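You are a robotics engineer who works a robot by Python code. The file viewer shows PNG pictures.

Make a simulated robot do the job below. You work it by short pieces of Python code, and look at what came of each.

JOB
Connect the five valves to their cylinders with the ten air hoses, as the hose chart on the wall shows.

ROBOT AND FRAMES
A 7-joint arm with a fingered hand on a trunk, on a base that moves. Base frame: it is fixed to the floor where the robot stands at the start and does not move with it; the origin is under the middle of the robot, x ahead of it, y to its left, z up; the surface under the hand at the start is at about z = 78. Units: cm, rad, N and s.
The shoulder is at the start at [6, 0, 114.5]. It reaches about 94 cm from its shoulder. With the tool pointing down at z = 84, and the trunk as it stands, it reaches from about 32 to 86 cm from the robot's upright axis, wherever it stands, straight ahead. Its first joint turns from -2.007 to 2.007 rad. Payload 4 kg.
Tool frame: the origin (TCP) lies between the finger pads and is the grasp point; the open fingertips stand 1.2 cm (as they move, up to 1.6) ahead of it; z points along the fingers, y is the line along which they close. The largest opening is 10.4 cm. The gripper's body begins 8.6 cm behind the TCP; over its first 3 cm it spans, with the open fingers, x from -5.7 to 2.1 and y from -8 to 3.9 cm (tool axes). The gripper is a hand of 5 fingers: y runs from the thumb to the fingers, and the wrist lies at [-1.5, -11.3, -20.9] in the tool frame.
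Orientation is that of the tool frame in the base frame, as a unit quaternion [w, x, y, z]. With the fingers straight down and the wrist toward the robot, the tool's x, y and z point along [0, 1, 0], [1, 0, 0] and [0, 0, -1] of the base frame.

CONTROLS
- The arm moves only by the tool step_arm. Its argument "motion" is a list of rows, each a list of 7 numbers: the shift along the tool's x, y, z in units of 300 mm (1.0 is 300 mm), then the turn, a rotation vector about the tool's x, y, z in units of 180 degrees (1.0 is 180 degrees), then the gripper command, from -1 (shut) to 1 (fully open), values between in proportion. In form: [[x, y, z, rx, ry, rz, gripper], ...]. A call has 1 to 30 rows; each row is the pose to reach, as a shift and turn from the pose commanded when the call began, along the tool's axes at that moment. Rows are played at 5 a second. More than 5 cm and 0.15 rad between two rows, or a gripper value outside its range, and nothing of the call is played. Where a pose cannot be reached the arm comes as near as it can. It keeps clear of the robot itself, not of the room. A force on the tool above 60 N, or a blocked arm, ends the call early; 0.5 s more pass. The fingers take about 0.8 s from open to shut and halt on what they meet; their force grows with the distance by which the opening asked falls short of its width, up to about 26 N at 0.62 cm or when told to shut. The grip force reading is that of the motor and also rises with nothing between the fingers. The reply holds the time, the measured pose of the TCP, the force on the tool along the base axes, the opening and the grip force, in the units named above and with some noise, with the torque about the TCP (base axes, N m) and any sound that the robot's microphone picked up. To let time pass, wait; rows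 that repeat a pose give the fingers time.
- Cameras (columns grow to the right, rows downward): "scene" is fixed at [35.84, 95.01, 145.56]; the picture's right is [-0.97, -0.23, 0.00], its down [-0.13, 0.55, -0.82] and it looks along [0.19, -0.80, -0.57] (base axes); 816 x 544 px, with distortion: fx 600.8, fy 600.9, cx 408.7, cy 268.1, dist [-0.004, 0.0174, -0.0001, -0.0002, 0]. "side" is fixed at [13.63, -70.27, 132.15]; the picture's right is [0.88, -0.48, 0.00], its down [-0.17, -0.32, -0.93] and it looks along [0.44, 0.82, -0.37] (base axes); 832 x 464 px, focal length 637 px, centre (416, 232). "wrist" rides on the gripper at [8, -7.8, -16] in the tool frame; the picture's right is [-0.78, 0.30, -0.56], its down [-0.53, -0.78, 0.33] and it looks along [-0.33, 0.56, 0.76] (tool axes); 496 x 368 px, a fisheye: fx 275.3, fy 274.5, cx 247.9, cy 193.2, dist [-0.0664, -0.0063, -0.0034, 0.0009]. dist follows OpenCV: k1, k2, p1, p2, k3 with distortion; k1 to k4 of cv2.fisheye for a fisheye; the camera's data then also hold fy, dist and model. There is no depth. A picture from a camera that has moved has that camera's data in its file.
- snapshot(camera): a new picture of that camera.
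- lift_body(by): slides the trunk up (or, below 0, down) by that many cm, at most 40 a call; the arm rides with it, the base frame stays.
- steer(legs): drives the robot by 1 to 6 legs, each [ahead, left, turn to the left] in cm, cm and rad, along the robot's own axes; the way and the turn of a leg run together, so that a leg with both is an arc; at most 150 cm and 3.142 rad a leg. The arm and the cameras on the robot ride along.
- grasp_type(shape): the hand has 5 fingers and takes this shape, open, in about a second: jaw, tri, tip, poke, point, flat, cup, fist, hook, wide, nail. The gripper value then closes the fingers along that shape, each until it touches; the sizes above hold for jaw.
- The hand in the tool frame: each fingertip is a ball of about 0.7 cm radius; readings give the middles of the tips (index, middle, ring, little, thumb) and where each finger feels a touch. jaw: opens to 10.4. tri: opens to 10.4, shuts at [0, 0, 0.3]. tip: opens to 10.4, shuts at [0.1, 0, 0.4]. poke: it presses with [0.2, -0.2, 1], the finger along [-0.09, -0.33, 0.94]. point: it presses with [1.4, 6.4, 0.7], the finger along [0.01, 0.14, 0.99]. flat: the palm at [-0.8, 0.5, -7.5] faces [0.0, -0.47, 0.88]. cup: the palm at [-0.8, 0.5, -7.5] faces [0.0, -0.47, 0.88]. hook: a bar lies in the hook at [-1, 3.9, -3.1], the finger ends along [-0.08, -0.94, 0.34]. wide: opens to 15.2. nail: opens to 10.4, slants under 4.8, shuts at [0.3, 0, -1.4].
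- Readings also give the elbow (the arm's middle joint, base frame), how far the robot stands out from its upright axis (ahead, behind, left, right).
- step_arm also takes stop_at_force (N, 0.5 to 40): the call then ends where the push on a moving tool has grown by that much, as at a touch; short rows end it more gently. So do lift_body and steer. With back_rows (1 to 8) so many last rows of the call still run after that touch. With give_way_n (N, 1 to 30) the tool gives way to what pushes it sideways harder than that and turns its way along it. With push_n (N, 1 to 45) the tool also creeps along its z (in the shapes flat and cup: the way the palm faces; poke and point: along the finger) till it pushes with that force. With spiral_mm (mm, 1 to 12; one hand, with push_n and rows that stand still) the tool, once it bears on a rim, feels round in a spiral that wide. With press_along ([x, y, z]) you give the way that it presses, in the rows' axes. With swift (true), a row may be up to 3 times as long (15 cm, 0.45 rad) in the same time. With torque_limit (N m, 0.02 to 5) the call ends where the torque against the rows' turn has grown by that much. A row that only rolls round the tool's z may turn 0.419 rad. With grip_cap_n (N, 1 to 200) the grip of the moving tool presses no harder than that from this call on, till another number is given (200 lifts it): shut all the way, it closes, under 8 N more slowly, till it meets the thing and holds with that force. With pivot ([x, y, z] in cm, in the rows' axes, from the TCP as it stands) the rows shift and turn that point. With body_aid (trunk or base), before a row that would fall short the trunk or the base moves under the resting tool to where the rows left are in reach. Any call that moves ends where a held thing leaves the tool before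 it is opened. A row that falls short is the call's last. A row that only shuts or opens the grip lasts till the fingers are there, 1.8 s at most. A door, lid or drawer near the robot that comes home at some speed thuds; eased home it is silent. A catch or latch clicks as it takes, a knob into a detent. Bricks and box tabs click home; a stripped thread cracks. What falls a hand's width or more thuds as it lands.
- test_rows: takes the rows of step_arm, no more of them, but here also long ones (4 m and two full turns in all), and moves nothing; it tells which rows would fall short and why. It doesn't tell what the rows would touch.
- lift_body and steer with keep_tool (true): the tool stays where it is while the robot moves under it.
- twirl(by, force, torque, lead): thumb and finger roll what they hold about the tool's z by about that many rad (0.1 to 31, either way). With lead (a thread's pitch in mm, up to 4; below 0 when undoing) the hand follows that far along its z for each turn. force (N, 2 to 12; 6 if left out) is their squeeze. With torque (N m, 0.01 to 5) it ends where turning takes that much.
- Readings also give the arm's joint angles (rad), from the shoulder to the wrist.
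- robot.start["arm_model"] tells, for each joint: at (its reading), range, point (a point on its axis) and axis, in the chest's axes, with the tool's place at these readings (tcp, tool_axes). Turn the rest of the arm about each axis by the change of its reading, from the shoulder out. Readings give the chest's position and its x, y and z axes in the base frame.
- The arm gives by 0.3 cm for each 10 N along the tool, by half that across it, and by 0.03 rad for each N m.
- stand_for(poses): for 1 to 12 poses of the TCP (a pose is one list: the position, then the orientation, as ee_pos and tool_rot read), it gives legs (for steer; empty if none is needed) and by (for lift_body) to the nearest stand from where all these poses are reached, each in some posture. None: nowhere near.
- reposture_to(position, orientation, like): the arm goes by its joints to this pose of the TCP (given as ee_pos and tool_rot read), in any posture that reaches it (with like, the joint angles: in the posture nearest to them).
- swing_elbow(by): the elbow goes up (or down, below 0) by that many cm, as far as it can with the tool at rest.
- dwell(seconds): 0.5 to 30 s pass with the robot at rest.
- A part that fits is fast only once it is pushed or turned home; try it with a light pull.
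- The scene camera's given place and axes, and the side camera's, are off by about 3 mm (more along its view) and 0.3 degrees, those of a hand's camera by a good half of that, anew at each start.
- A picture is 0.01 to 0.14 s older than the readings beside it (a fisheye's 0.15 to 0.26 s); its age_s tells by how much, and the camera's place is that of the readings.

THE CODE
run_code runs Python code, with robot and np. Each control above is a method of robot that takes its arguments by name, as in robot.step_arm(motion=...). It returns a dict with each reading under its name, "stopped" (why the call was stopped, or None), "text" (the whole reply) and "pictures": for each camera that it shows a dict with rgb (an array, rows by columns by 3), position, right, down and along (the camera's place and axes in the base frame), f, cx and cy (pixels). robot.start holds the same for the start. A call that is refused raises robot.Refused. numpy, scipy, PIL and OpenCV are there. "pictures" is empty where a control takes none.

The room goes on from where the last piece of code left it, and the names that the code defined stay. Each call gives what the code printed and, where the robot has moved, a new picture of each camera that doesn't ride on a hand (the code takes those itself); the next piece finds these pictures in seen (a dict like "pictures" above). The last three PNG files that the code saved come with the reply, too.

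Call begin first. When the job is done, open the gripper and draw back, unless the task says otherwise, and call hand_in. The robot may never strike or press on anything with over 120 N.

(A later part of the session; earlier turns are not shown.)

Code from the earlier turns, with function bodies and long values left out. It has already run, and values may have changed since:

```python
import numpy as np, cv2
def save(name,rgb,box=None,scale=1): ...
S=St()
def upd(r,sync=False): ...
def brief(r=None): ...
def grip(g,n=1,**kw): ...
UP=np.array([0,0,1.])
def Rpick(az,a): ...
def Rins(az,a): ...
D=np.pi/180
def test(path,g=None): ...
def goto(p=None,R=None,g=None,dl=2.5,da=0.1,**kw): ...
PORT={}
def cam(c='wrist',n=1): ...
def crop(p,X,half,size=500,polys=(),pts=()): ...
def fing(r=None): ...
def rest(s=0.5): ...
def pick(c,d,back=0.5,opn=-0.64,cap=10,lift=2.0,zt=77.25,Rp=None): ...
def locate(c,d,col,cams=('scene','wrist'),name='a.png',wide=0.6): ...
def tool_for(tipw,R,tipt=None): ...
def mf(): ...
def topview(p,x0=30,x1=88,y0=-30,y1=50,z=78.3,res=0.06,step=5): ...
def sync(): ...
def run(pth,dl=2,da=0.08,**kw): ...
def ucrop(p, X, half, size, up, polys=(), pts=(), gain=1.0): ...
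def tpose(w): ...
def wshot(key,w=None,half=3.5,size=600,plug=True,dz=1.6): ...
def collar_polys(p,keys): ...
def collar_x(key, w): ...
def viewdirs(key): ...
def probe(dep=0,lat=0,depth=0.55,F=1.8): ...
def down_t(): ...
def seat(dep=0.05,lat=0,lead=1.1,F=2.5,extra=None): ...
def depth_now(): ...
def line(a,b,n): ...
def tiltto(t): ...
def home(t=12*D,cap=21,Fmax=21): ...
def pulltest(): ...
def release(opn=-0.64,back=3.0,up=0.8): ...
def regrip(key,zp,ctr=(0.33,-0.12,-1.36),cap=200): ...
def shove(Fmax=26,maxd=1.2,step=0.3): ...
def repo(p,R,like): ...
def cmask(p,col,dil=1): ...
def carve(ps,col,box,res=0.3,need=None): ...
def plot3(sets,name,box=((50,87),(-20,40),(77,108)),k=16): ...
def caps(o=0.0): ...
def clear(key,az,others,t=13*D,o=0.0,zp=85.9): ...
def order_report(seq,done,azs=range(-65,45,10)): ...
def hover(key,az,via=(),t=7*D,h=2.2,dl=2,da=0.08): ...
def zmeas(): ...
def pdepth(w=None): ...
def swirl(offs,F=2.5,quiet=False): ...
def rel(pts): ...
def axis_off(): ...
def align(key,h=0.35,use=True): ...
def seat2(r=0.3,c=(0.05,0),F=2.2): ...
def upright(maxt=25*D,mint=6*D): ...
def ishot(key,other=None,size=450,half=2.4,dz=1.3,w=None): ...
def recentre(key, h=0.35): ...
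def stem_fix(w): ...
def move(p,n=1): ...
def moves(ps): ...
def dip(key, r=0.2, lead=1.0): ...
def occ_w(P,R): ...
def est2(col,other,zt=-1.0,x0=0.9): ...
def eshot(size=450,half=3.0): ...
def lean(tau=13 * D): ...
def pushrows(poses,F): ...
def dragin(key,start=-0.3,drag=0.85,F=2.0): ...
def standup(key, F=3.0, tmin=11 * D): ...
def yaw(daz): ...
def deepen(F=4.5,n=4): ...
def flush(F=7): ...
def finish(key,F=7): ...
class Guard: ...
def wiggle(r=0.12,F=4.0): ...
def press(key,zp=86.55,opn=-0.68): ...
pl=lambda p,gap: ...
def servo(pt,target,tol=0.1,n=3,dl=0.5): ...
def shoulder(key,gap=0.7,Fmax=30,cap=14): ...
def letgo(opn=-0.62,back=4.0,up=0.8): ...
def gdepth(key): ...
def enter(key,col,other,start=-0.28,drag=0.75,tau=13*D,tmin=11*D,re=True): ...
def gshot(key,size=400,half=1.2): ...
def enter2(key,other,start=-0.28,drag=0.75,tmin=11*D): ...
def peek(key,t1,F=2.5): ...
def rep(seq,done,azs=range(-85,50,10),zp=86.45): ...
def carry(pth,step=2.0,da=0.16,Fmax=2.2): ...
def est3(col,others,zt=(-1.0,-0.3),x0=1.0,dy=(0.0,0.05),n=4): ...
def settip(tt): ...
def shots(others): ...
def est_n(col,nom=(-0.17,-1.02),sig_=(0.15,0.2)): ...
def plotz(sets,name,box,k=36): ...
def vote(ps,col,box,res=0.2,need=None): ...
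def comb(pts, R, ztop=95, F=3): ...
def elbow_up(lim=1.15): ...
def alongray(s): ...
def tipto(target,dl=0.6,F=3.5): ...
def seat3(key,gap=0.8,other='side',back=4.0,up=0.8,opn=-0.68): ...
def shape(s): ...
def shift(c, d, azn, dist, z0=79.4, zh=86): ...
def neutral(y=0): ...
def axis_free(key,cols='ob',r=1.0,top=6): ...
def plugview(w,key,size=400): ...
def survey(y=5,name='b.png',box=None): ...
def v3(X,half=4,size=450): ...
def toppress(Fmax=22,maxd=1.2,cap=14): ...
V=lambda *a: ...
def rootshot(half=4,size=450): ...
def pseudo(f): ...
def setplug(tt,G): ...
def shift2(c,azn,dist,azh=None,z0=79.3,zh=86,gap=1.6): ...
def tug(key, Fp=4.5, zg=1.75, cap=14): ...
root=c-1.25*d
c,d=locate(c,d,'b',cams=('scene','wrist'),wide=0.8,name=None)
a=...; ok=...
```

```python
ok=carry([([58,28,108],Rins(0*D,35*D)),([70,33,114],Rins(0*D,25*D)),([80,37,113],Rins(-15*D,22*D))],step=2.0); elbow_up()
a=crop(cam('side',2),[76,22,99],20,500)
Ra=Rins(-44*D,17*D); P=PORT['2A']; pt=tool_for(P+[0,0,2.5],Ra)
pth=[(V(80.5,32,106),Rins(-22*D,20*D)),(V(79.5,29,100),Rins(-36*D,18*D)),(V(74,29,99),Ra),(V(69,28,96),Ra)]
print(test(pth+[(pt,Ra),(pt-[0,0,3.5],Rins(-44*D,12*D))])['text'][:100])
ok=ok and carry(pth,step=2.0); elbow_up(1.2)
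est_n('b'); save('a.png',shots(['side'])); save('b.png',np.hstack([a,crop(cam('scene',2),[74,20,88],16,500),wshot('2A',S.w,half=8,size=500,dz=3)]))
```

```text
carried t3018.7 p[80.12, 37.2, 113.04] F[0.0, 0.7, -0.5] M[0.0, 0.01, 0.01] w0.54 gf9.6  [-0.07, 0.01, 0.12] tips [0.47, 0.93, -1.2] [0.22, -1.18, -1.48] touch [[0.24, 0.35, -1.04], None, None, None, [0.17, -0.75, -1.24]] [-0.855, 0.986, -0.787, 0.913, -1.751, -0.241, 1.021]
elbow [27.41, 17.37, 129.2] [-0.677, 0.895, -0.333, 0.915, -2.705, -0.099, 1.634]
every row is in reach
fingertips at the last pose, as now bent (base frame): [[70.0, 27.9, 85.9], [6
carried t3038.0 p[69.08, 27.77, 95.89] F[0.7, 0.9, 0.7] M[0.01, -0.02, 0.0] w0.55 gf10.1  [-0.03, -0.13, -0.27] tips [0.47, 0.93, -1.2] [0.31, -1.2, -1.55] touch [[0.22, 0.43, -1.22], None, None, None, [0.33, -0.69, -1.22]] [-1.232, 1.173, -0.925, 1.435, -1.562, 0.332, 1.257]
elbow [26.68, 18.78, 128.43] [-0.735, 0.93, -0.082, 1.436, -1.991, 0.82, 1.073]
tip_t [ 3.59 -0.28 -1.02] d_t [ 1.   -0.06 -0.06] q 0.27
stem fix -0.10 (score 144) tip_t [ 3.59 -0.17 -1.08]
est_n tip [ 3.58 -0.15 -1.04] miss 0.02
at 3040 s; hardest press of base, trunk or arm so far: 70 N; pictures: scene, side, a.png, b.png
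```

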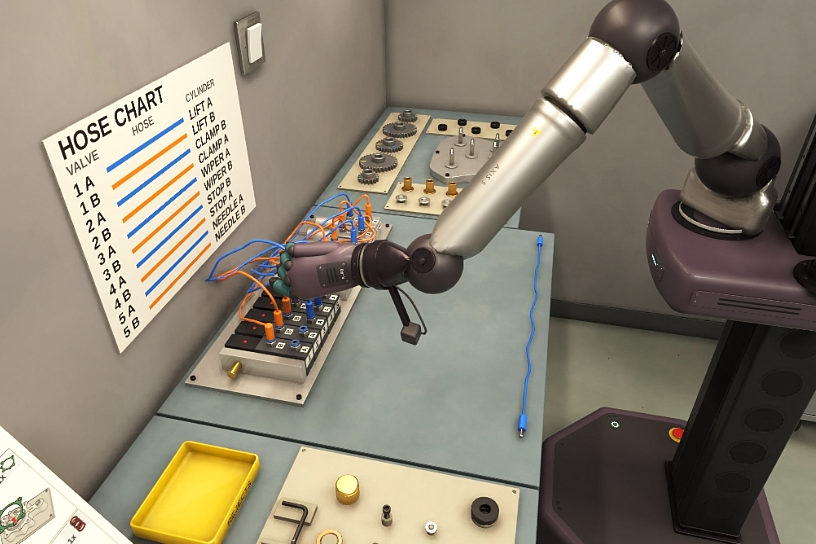

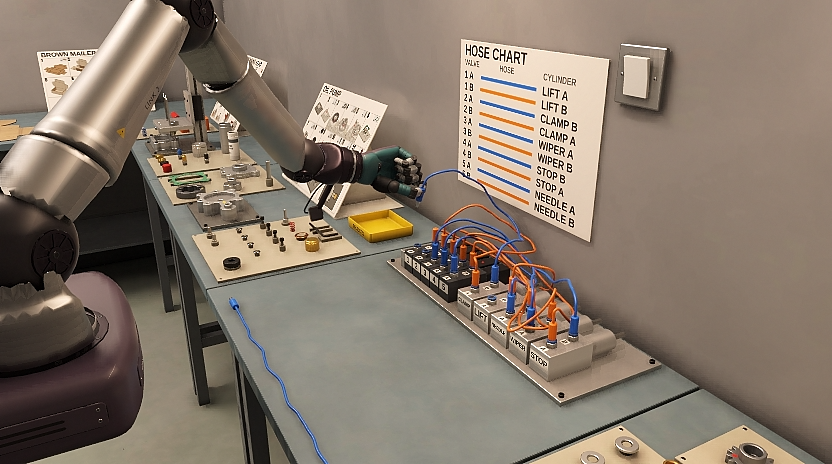

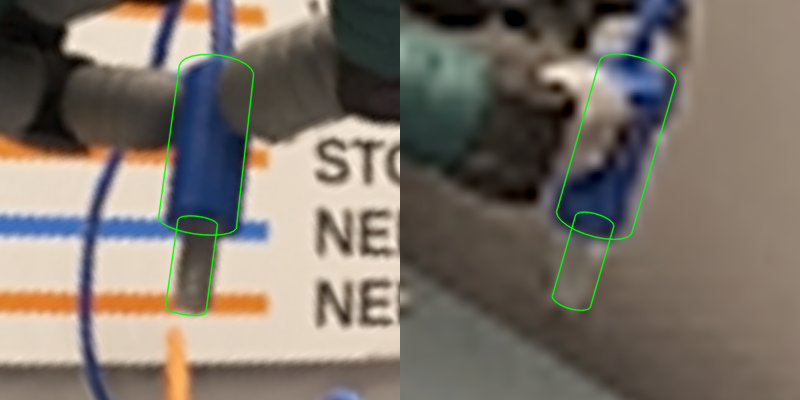

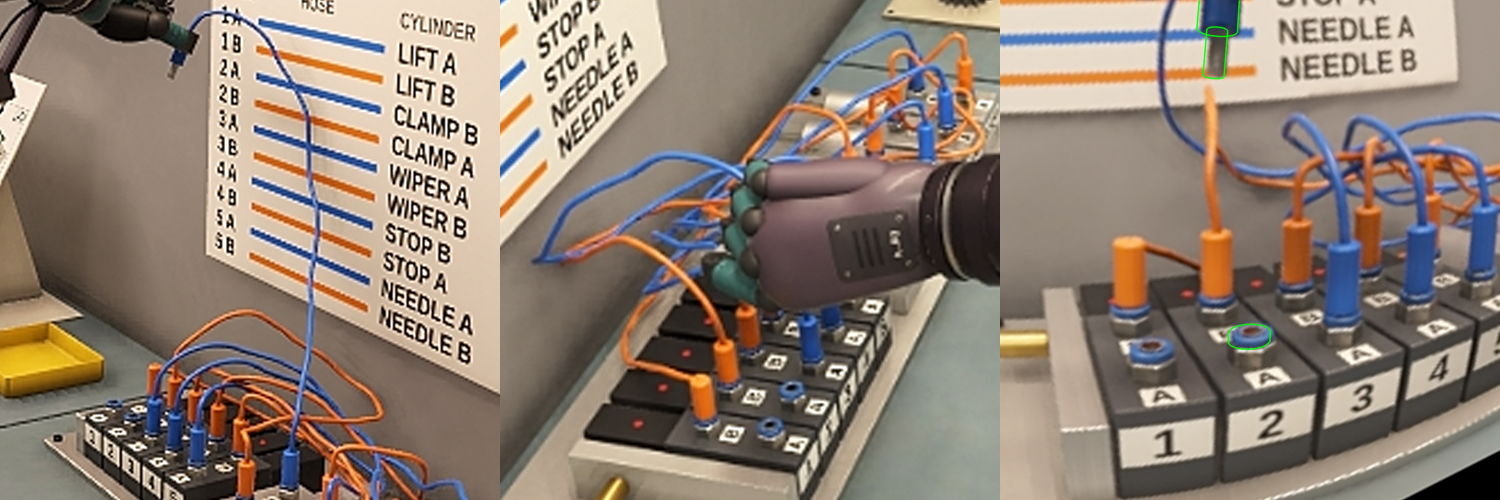

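```python
lean(13*D); tipto(P+[-0.6,0.6,5],dl=1.0); tipto(P+[-0.3,0.3,1.3],dl=0.5); elbow_up(1.3)
est_n('b'); save('a.png',shots(['side'])); save('b.png',np.hstack([crop(cam('side',2),[70,27,87],8,500),wshot('2A',S.w,half=6,size=500,dz=2)])); print(S.r['joint angles'],fing(),np.degrees(np.arctan2(S.R[1,2],S.R[0,2])))
```

```text
t 14.5 lean [-0.16  0.16 -0.98] camera low at home 80.0
tip at [68.09 28.44 89.2 ] [-0.45, -0.15, 0.37] 0.55
tip at [68.42 27.91 85.33] [-0.12, 0.24, -0.16] 0.55
elbow [29.55, 20.57, 122.95] [-0.717, 1.11, -0.089, 1.384, -2.11, 0.899, 1.215]
tip_t [ 3.63 -0.11 -1.01] d_t [1.   0.07 0.05] q 0.13
stem fix 0.03 (score 96) tip_t [ 3.63 -0.15 -1.  ]
est_n tip [ 3.64 -0.16 -1.03] miss 0.01
[-0.717, 1.11, -0.089, 1.384, -2.11, 0.899, 1.215] tips [0.47, 0.93, -1.2] [0.31, -1.2, -1.55] touch [[0.15, 0.43, -1.08], None, None, None, [0.36, -0.76, -1.32]] -43.831539042917186
at 3047 s; hardest press of base, trunk or arm so far: 70 N; pictures: scene, side, a.png, b.png
```

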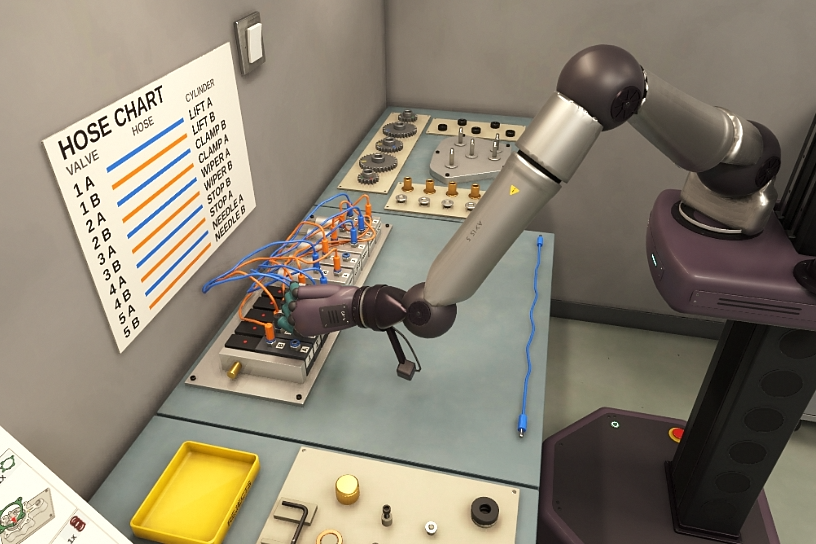

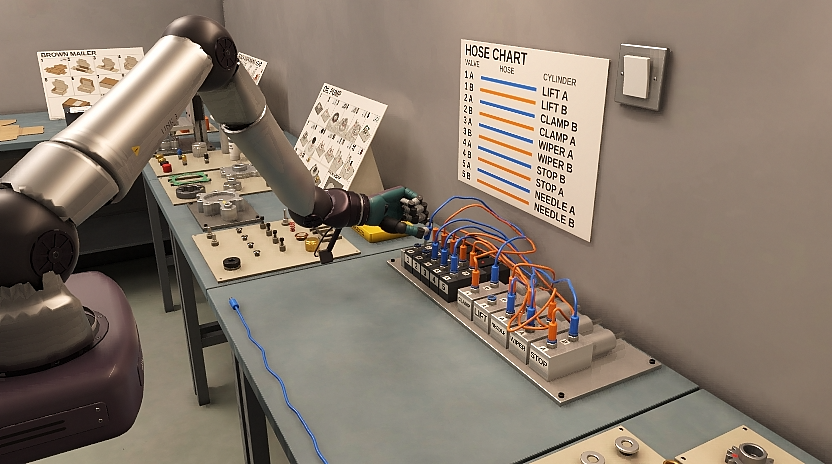

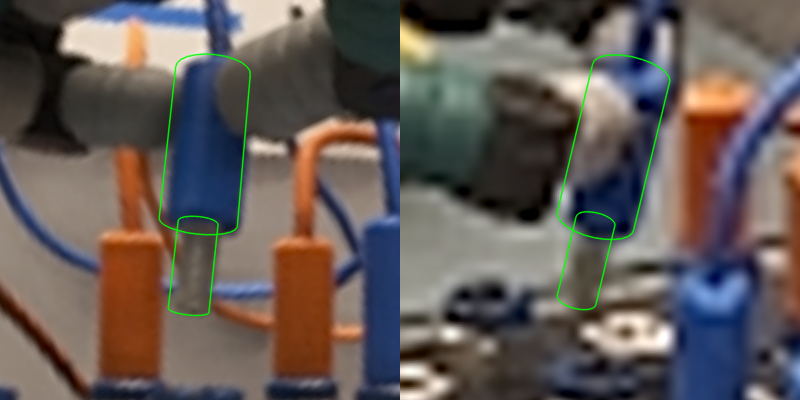

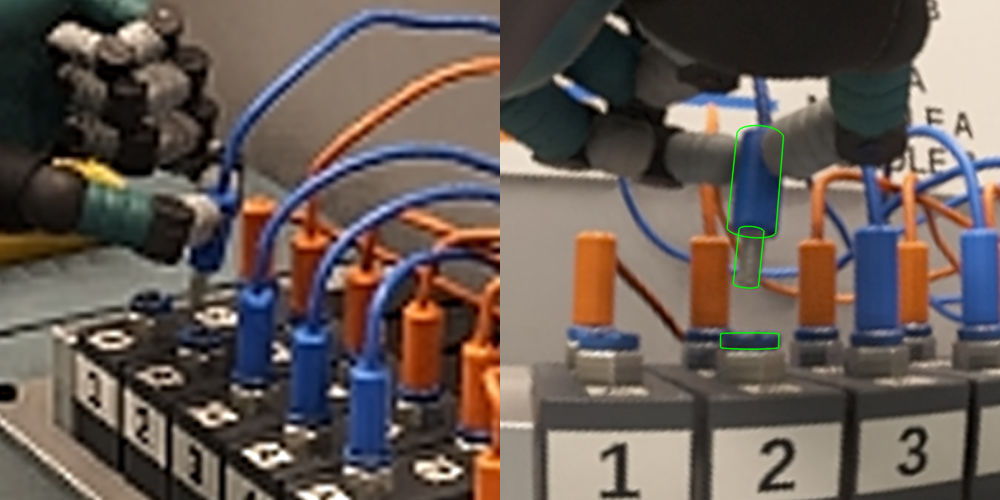

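```python
lean(13*D); est_n('b'); dp=enter2('2A','side',start=-0.28,drag=0.68,tmin=13*D); print(brief())
```

```text
t 14.8 lean [-0.16  0.16 -0.97] camera low at home 80.1
tip_t [ 3.62 -0.11 -1.01] d_t [1.   0.07 0.05] q 0.13
stem fix 0.03 (score 82) tip_t [ 3.63 -0.14 -1.  ]
est_n tip [ 3.64 -0.16 -1.03] miss 0.02
dragged: depth 0.26 [-0.65, 0.47, 1.42]
stood up by [-0.84  0.7 ] depth 0.50 [0.43, -0.13, 2.88]
off axis [ 0.03 -0.14]
wiggled [0.46, -0.12, 2.67] z 86.84
depth 0.67 tips [0.41, 0.85, -1.43] [0.35, -1.16, -1.62] touch [[0.21, 0.43, -1.14], None, None, None, [0.19, -0.76, -1.28]] [-0.731, 1.162, -0.098, 1.358, -2.114, 0.932, 1.236]
t3063.8 p[69.67, 26.95, 86.84] F[0.0, -0.6, 2.2] M[-0.02, 0.02, 0.03] w0.52 gf10.3
at 3064 s; hardest press of base, trunk or arm so far: 70 N; pictures: scene, side, a.png
```

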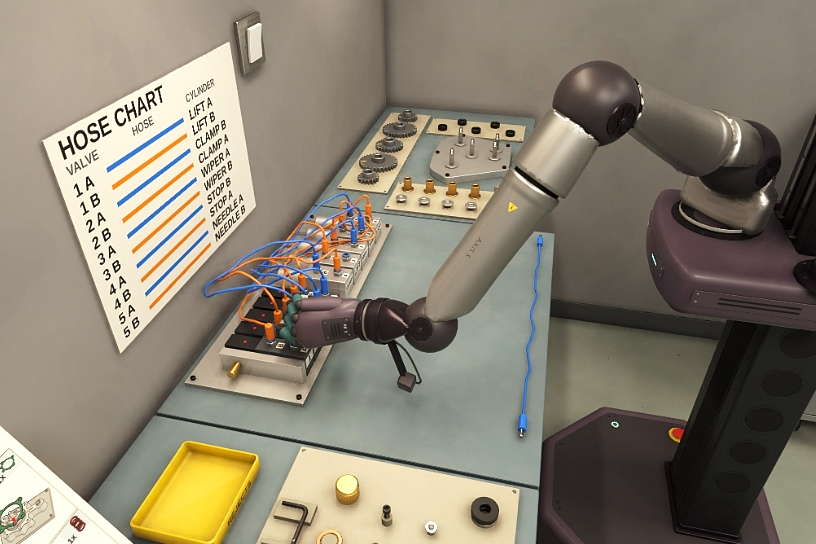

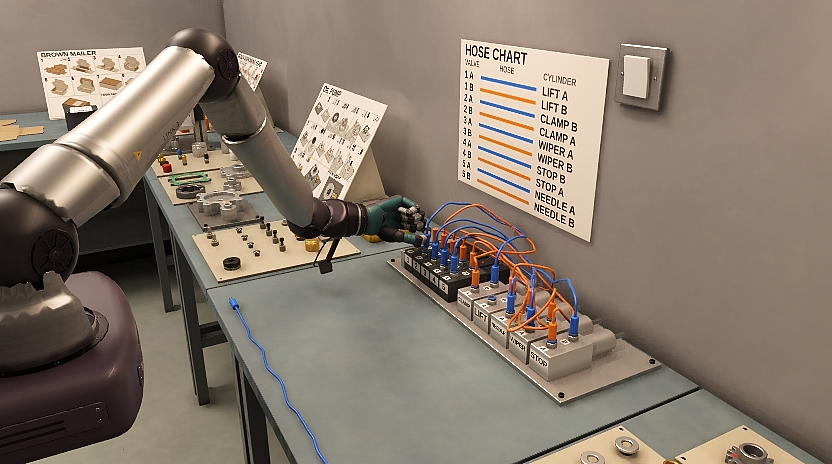

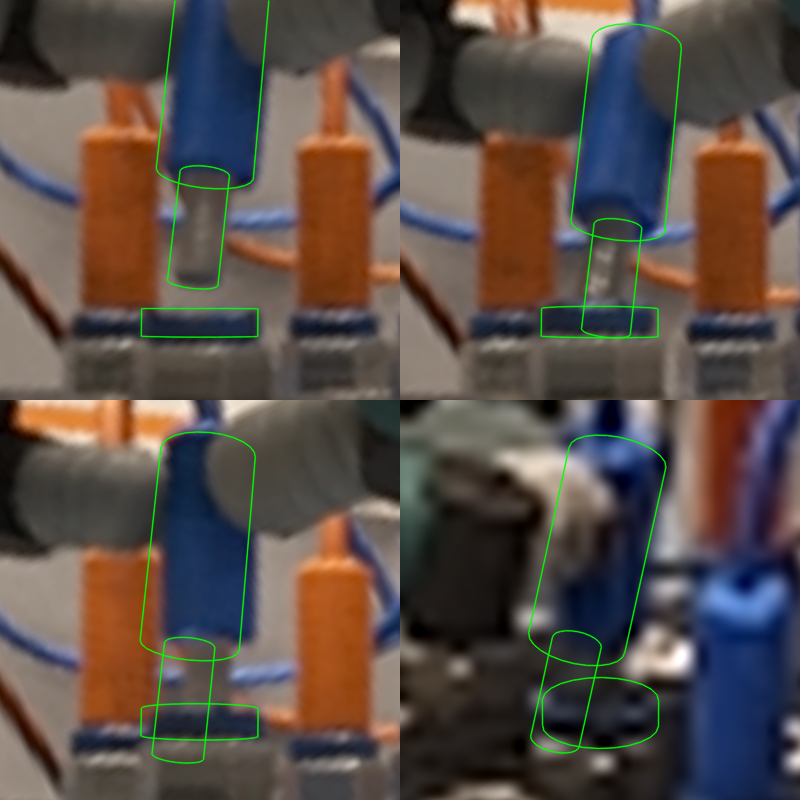

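```python
sn=seat3('2A',gap=0.76,other='side',back=4.0,up=1.0)
if sn:
    w=cam(n=4); save('b.png',np.hstack([plugview(w,k) for k in ('1B','2B','2A','3A')]))
```

```text
left [0.09 0.09 0.06]
t3072.3 p[69.89, 26.59, 88.11] F[-0.3, 0.9, 0.6] M[0.01, -0.01, -0.02] w0.00 gf6.0  [-0.37, 0.56, 1.5] tips [0.4, 0.26, -1.4] [0.3, -1.21, -1.47] touch [[0.95, 0.0, -1.23], None, None, None, None]
 push -0.14 [-0.49, 0.76, 5.28] [] w 0.0
 push -0.09 [-0.42, 1.15, 8.38] [] w 0.0
 push 0.15 [0.54, 0.73, 10.79] [] w 0.0
 push 0.12 [0.99, 1.49, 14.22] [] w 0.0
 push 0.80 [0.46, 2.3, 10.71] ['heard: snap'] w 0.0
tips [0.54, 0.09, -1.42] [0.33, -1.11, -1.48] touch [[0.88, 0.09, -1.16], None, None, None, [0.92, -0.9, -1.37]]
SNAP
released t3084.2 p[66.94, 29.49, 88.69] F[0.4, 0.0, -0.1] M[0.01, 0.02, 0.01] w1.81 gf0.0
at 3084 s; hardest press of base, trunk or arm so far: 70 N; pictures: scene, side, a.png, b.png
```

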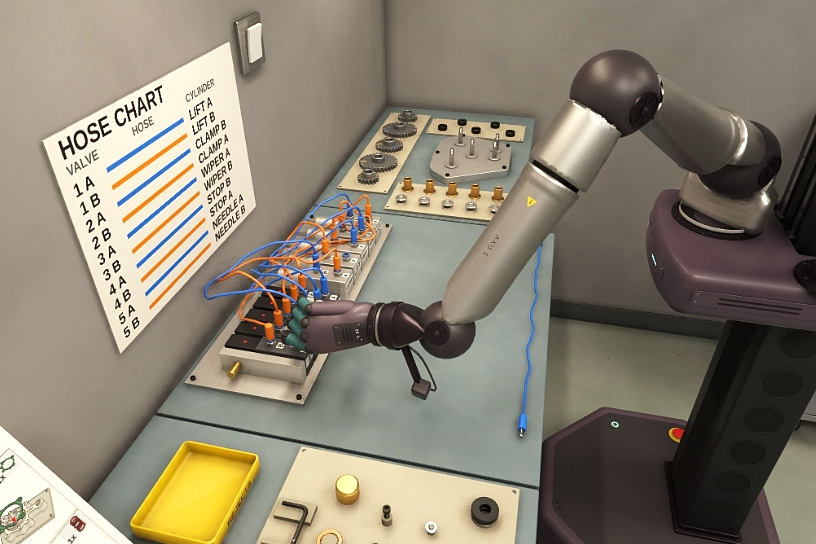

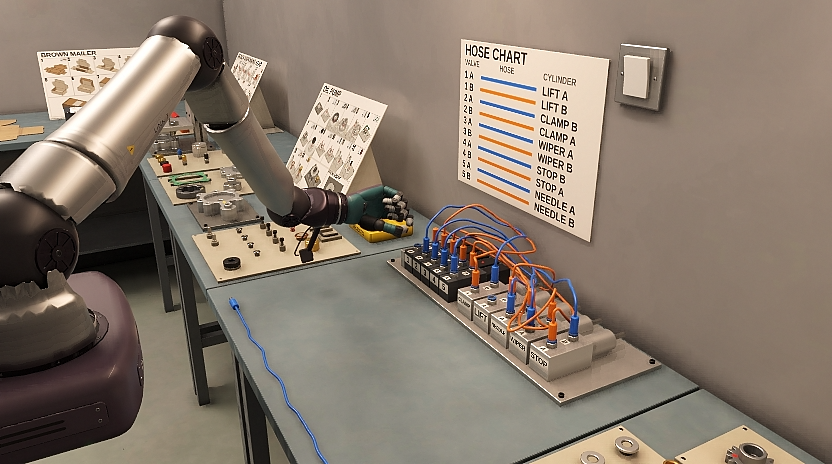

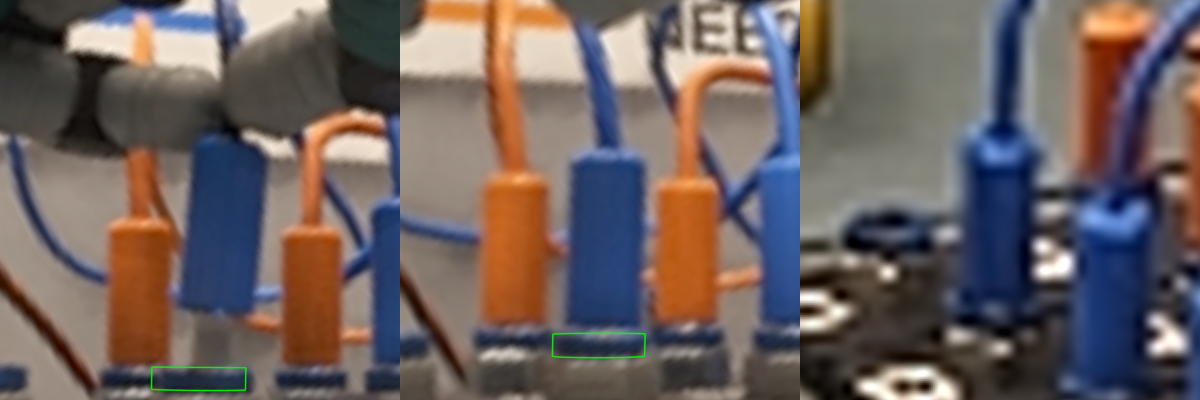

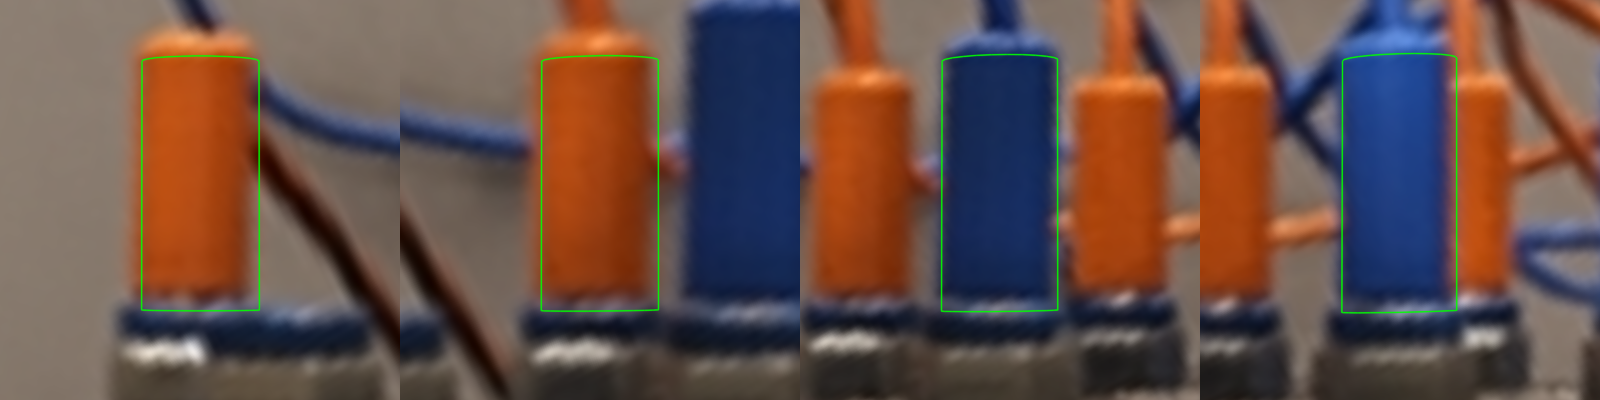

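```python
run([(V(64,34,93),Rins(-44*D,18*D)),(V(70,41,93),Rins(-60*D,20*D))]); elbow_up(1.3); rest(); w1=cam(n=3); print(S.r['joint angles'],w1['position'])
run([(V(62,36,101),Rins(-40*D,35*D))]); rest(); w2=cam(n=3); sc=cam('scene',3); sd=cam('side',3)
box=((68,84),(22,36),(82,94))
im=plotz([vote([w1,w2,sc],'o',box,res=0.15)],None,box,k=36); P=PORT['1B']
save('a.png',im); save('b.png',np.hstack([ucrop(p,P+[3,-2,2],6,500,UP)[0] for p in (w1,w2,sc)]))
```

```text
elbow [29.35, 25.75, 111.78] [-0.84, 1.45, 0.105, 0.422, -1.494, 1.192, 0.435]
[-0.84, 1.45, 0.105, 0.422, -1.494, 1.192, 0.435] [54.38 52.47 90.61]
at 3091 s; hardest press of base, trunk or arm so far: 70 N; pictures: scene, side, a.png, b.png
```

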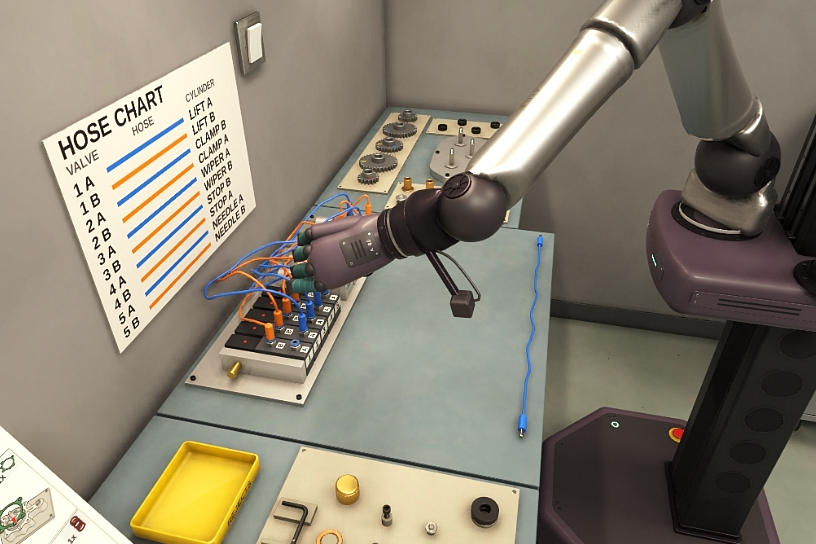

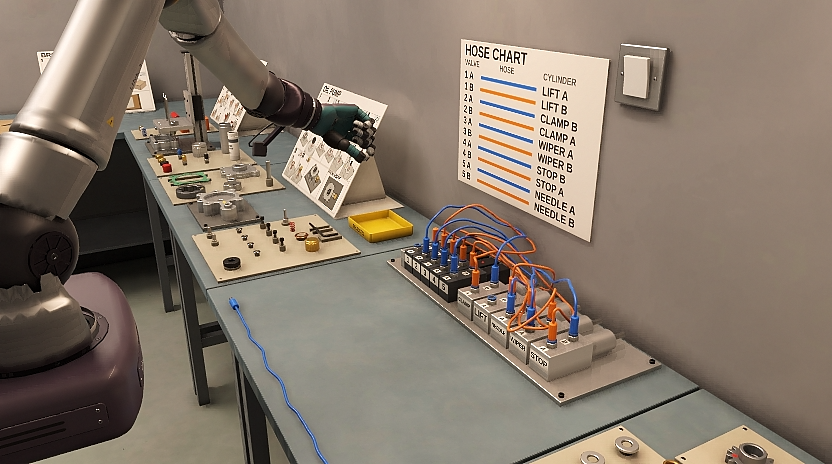

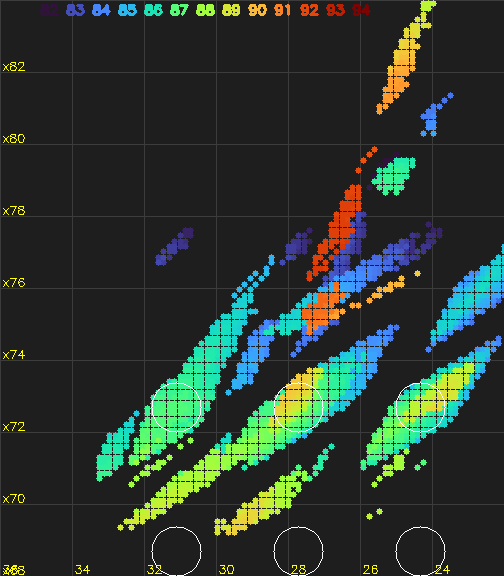

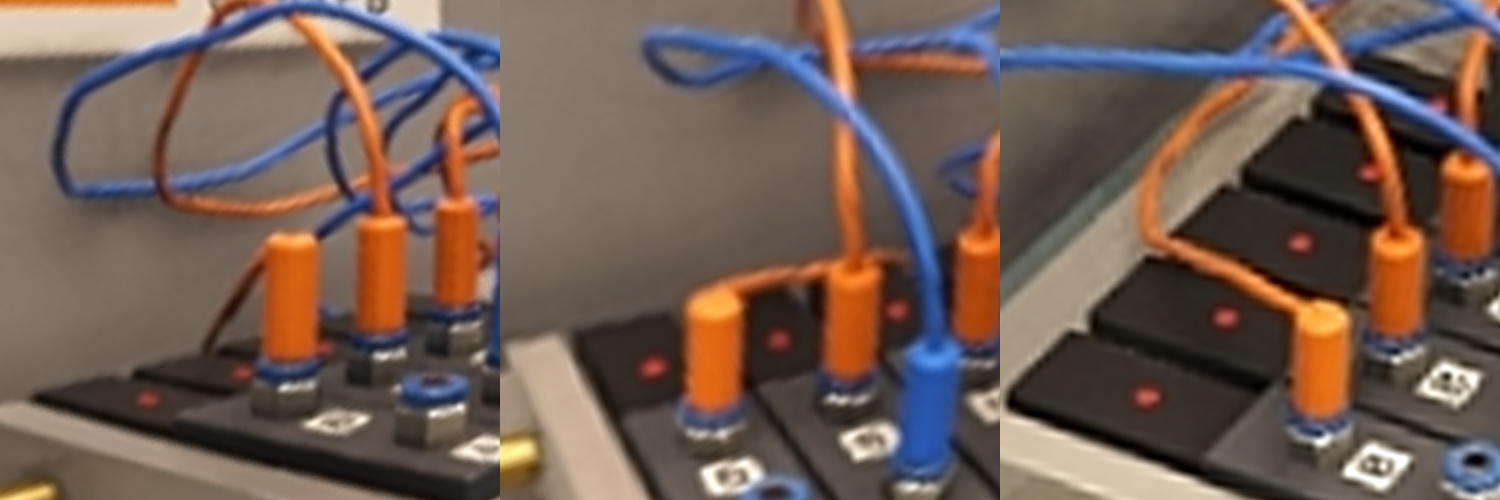

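```python
upd(robot.grasp_type(shape='point')); S.g=1; sync(); rest(); print(S.r['fingertips'],S.r['shape'])
Rf=Rins(-75*D,14*D); hf=V(np.cos(-75*D),np.sin(-75*D),0); FT=np.array(S.r['fingertips'][0])
X0=V(75.5,29.5,84.45)
tp=X0-5.0*hf+[0,0,0.6]
ok=run([(tp-Rf@FT+[0,0,8],Rf)]); elbow_up(1.3); sync()
if ok: goto(tp-Rf@FT,dl=0.8,stop_at_force=3); rest(); print(servo(FT,tp),brief(),S.r['joint angles'])
w=cam(n=2); print(w['position']); save('a.png',np.hstack([ucrop(p,P+[2,0,1.5],6,500,UP,pts=[X0])[0] for p in (w,cam('scene',2),cam('side',2))]))
```

```text
[[1.36, 6.27, 0.01], [-0.99, -0.72, -5.6], [-2.49, -0.95, -6.31], [-3.74, -1.05, -6.69], [1.7, 3.08, -2.67]] point
elbow [29.88, 24.89, 113.94] [-0.808, 1.381, 0.019, 0.576, -1.45, 1.401, 0.513]
[ 0.07 -0.08  0.02] t3102.6 p[68.22, 32.49, 86.37] F[-0.6, -0.8, -0.1] M[0.02, -0.01, 0.0] w0.03 gf0.1  [-0.813, 1.562, -0.003, 0.445, -1.438, 1.389, 0.564]
[56.01 47.12 82.38]
at 3103 s; hardest press of base, trunk or arm so far: 70 N; pictures: scene, side, a.png
```

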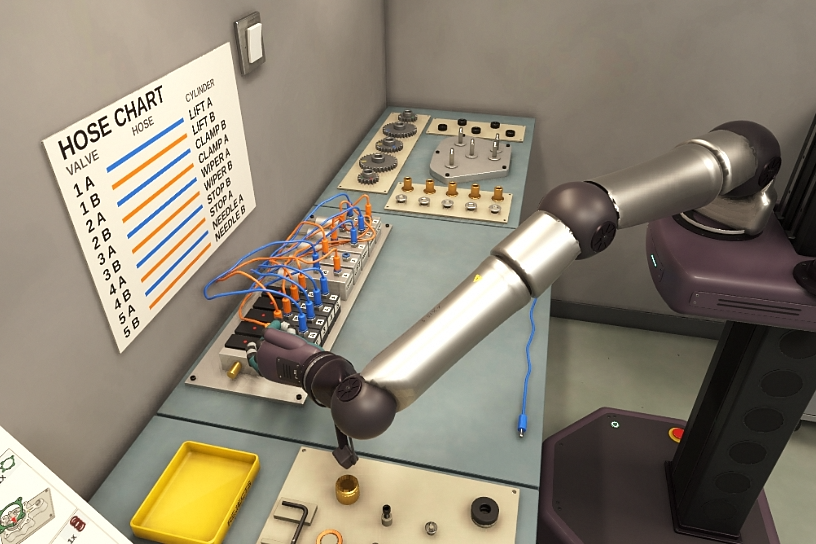

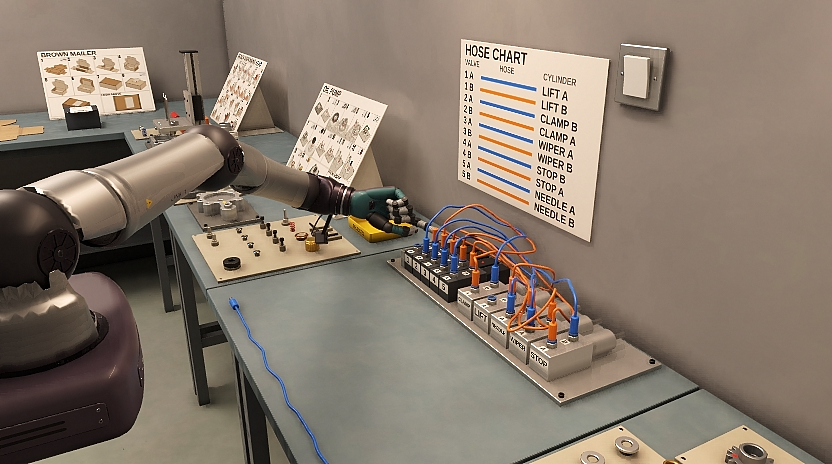

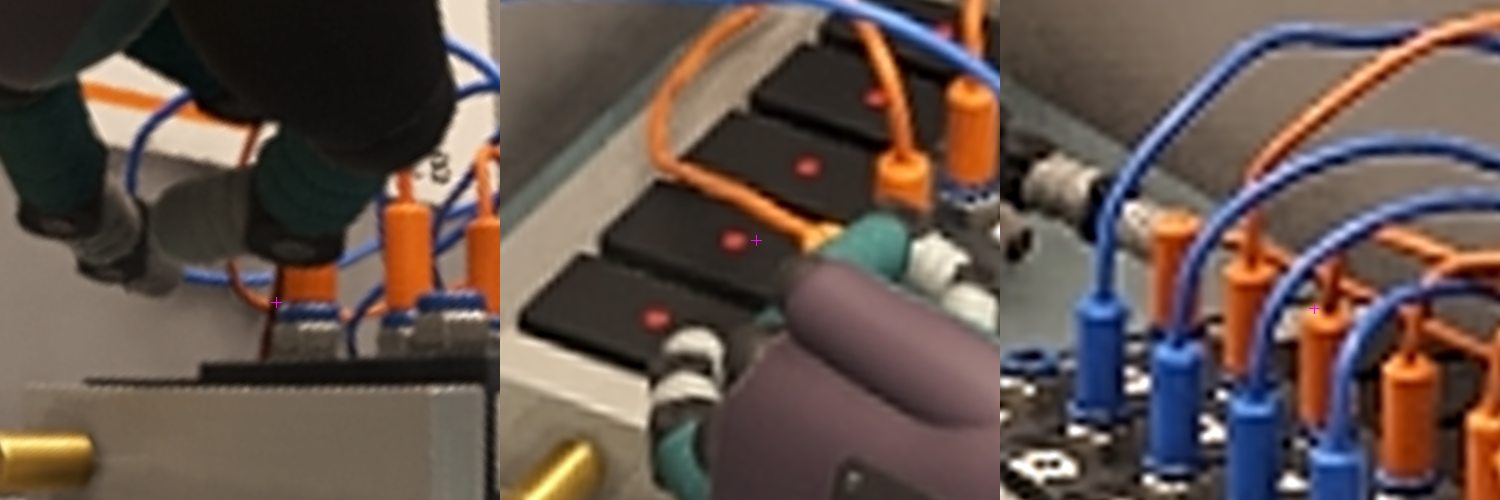

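```python
goto(S.p+[0,0,12],dl=1.0,stop_at_force=4); rest(); print(brief()); elbow_up(1.1)
run([(V(60,30,105),Rins(-60*D,40*D))]); neutral(22); shape('tip'); grip(-0.76,3); rest(); print(S.r['fingertips'],S.r['width'])
Rv=Rpick(152*D,0); PT=V(0.03,-0.1,0.36); X1=V(75.2,29.65,85.75)
print(test([(V(64,28,104),Rpick(120*D,0)),(X1+[0,3,12]-Rv@PT,Rv),(X1-Rv@PT,Rv),(X1+[-2,1,4]-Rv@PT,Rv)])['text'][:100])
ok=run([(V(64,30,104),Rpick(120*D,0)),(X1+[0,4,11]-Rv@PT,Rv)]); elbow_up(); sync()
save('a.png',v3(X1,7,500)); print(S.r['joint angles'])
```

```text
t3108.5 p[68.04, 32.36, 98.58] F[-0.5, -0.1, 0.4] M[-0.01, -0.02, 0.05] w0.03 gf0.0 
elbow [29.47, 24.13, 116.94] [-0.805, 1.286, 0.023, 0.623, -1.445, 1.408, 0.466]
reposture t3115.9 p[52.89, 22.03, 107.04] F[0.1, -0.2, -0.4] M[0.02, 0.01, 0.04] w0.03 gf0.0  [-0.654, 0.246, -0.159, 1.707, -0.429, 0.66, 0.777] [12.57, 5.17, 140.87]
[[0.12, 1.31, 0.38], [-0.9, -0.31, -4.72], [-2.53, -0.76, -5.49], [-3.64, -0.67, -6.13], [-0.03, -1.35, 0.37]] 1.3
every row is in reach
fingertips at the last pose, as now bent (base frame): [[73.9, 31.9, 89.7], [7
elbow [38.74, 10.14, 115.39] [-0.295, 1.332, 0.468, 0.176, -0.017, 1.161, -0.78]
[-0.295, 1.332, 0.468, 0.176, -0.017, 1.161, -0.78]
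at 3130 s; hardest press of base, trunk or arm so far: 70 N; pictures: scene, side, a.png
```

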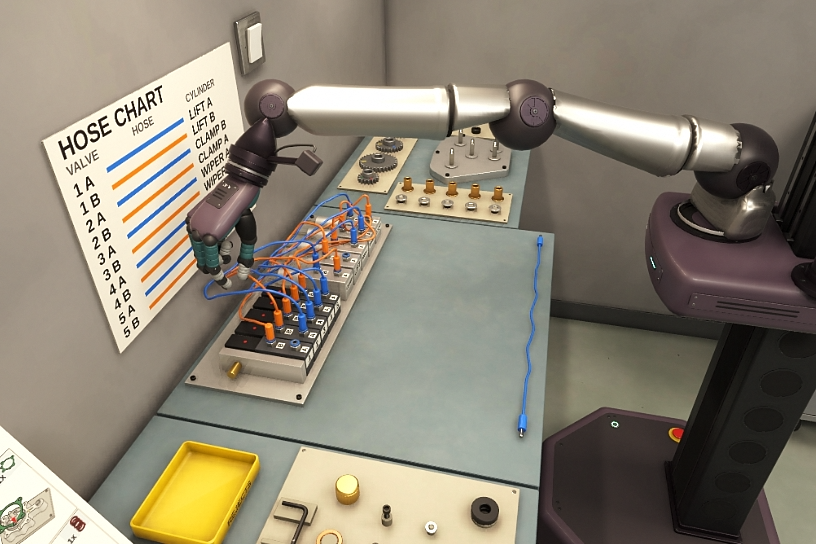

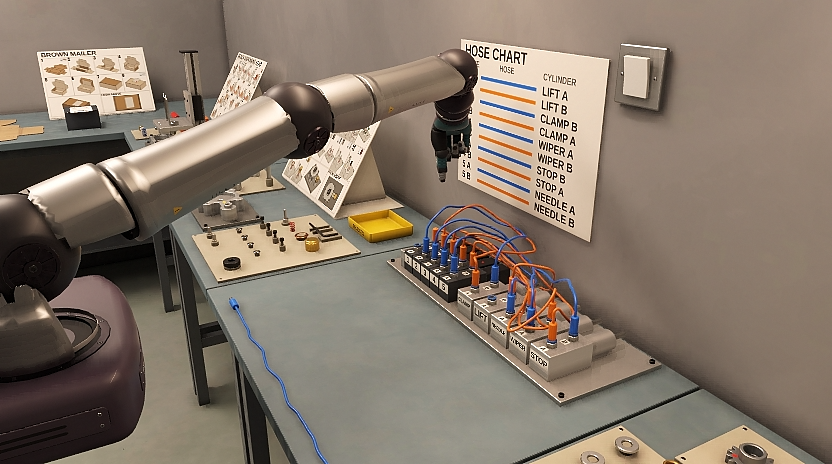

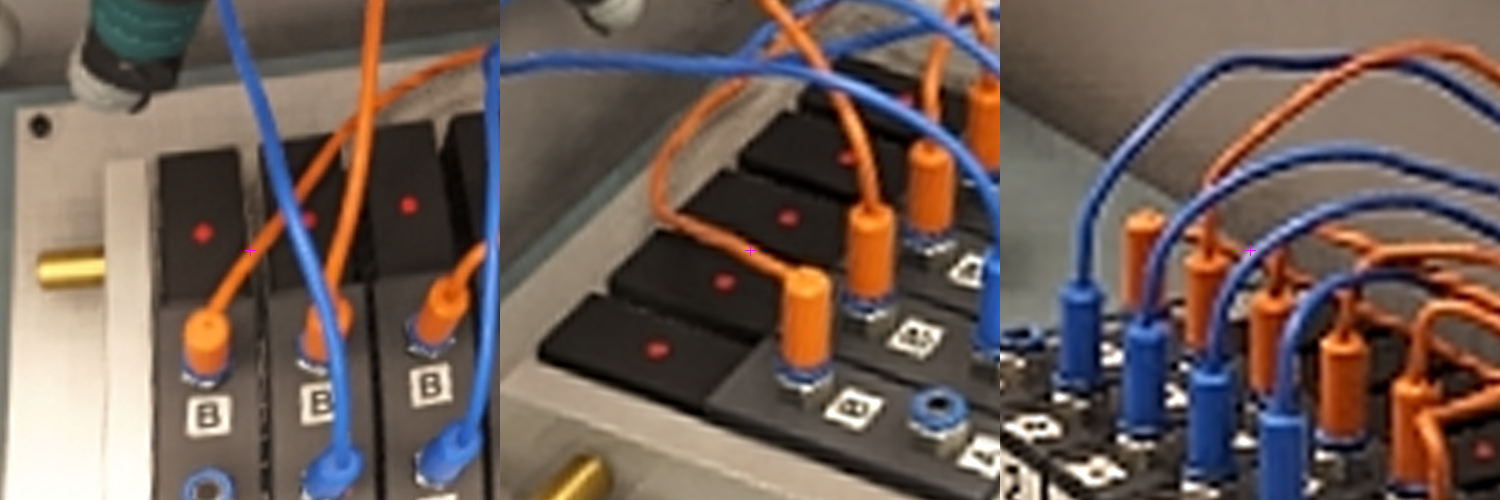

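```python
for tgt in (X1+[0.3,4,2.8],X1+[0,0,2.6]):
    ok=goto(tgt-Rv@PT,dl=0.7,stop_at_force=3.5)
    if not ok: break
rest(); print(servo(PT,X1+[0,0,2.2]),brief(),mf()); a=v3(X1,4,400)
goto(S.p+[0,0,-2.3],dl=0.4,stop_at_force=2.5); rest(); print(servo(PT,X1+[0,0,-0.1]),brief(),mf(),S.r['joint angles'])
save('a.png',np.vstack([a,v3(X1,4,400)]))
```

```text
[ 0.01 -0.05  0.06] t3138.3 p[75.3, 29.79, 88.33] F[0.2, 1.1, -0.3] M[0.01, 0.02, -0.03] w1.30 gf0.0  [-0.25, 0.29, -0.08]
[ 0.09  0.02 -0.06] t3141.7 p[75.17, 29.73, 86.07] F[0.8, 0.3, 0.6] M[-0.02, 0.0, -0.03] w1.30 gf0.0  [0.0, 0.7, 0.05] [-0.155, 1.328, 0.497, 0.543, 0.016, 0.86, -0.913]
at 3142 s; hardest press of base, trunk or arm so far: 70 N; pictures: scene, side, a.png
```

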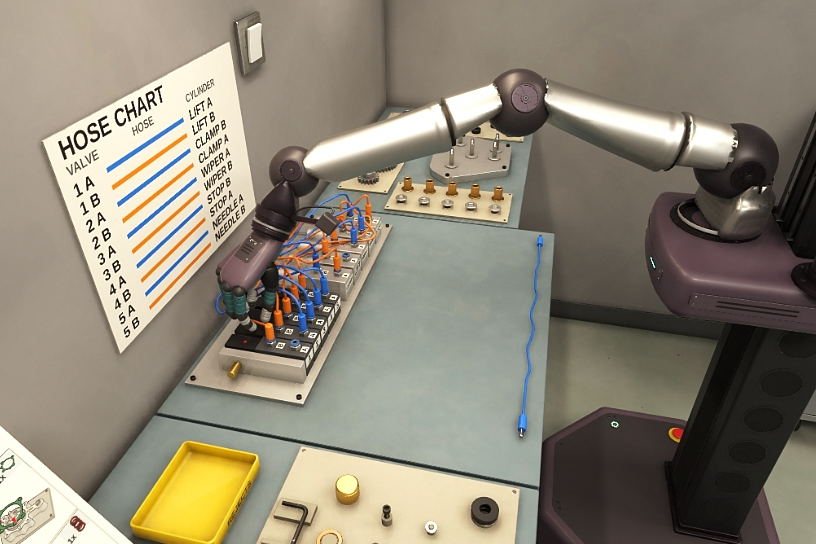

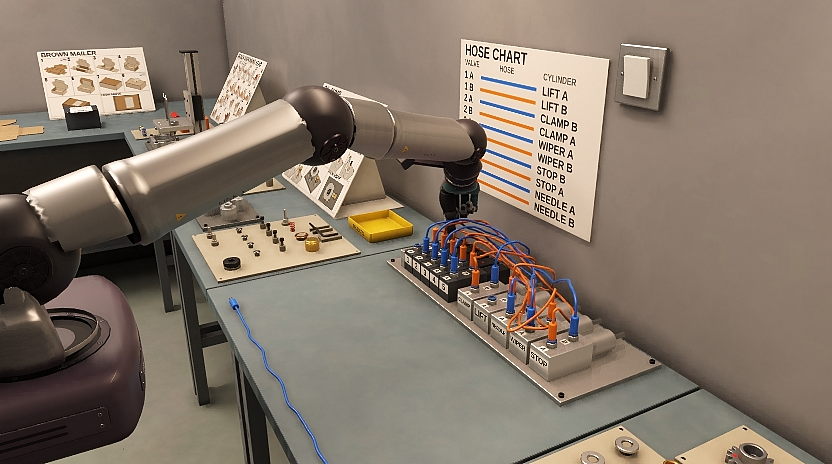

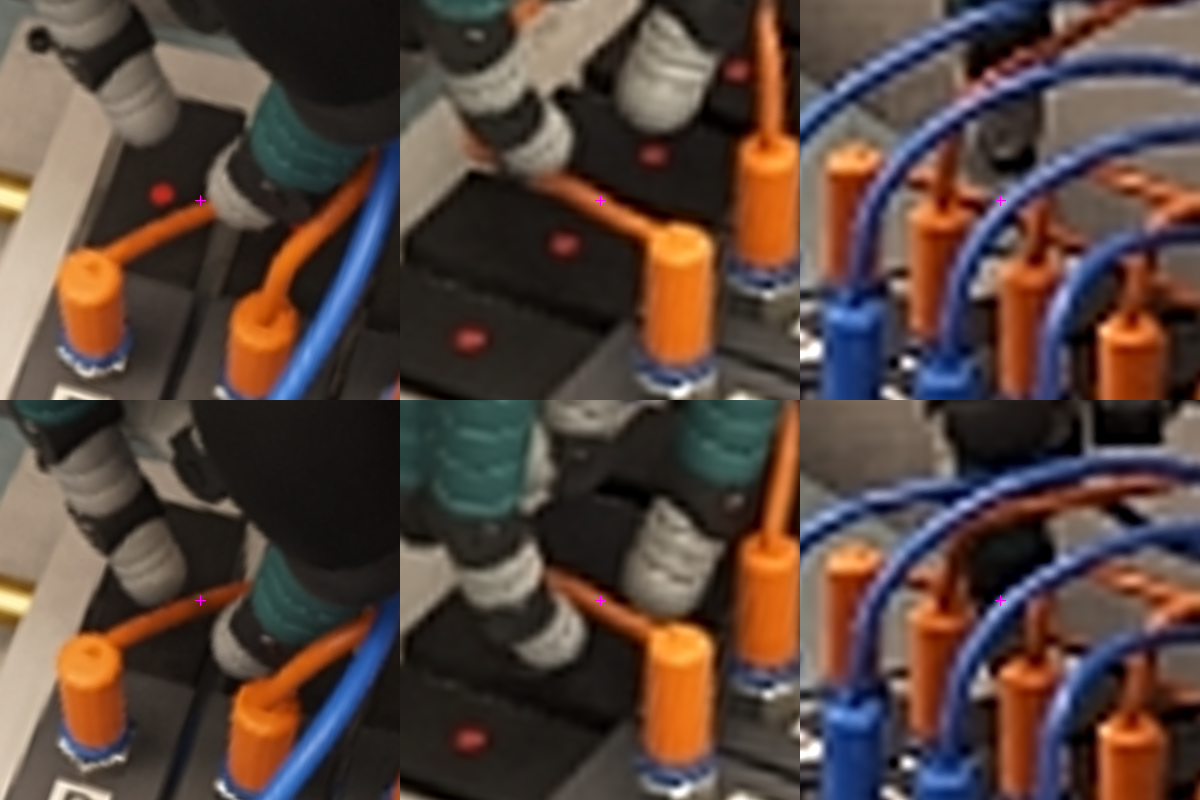

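```python
goto(S.p+[0,0,-0.75],dl=0.3,stop_at_force=2.5); grip(-1,3,grip_cap_n=3); rest(); print(brief(),fing()); a=v3(X1,4,400)
root=P+[0,0,2.45]; e=V(0.87,-0.5,0); sync(); off=S.p-(root+2.9*e+[0,0,-1.65])
for r_,z_ in ((2.9,0),(2.4,1.6),(1.5,2.7),(0.5,3.2)):
    ok=goto(root+r_*e+[0,0,z_]+off,dl=0.4,stop_at_force=3)
    if not ok: break
rest(1.0); print(brief(),fing(),mf())
save('a.png',np.vstack([a,v3(P+[1,-0.5,4],4.5,400)]))
```

```text
t3145.1 p[74.92, 29.74, 85.44] F[-0.1, 0.9, 0.6] M[-0.04, 0.03, 0.02] w0.00 gf2.5  tips [0.17, 0.48, 0.4] [0.03, -0.85, 0.4] touch None
!! follow ended: ep 0.86 er 0.000 t3150.3 p[74.14, 30.32, 89.06] F[-1.0, 1.3, -5.1] M[-0.02, -0.04, -0.02] w0.00 gf3.4 STOP stopped in row 4: the force on the tool changed by as much as was asked; the commanded pose now lies on the row's line, as far along as the tool got
t3151.3 p[74.16, 30.3, 89.19] F[-2.0, 2.0, -5.4] M[0.01, -0.04, -0.02] w0.00 gf3.0  tips [0.17, 0.48, 0.4] [-0.03, -0.74, 0.34] touch None [-1.28, 1.09, -4.45]
at 3151 s; hardest press of base, trunk or arm so far: 70 N; pictures: scene, side, a.png
```

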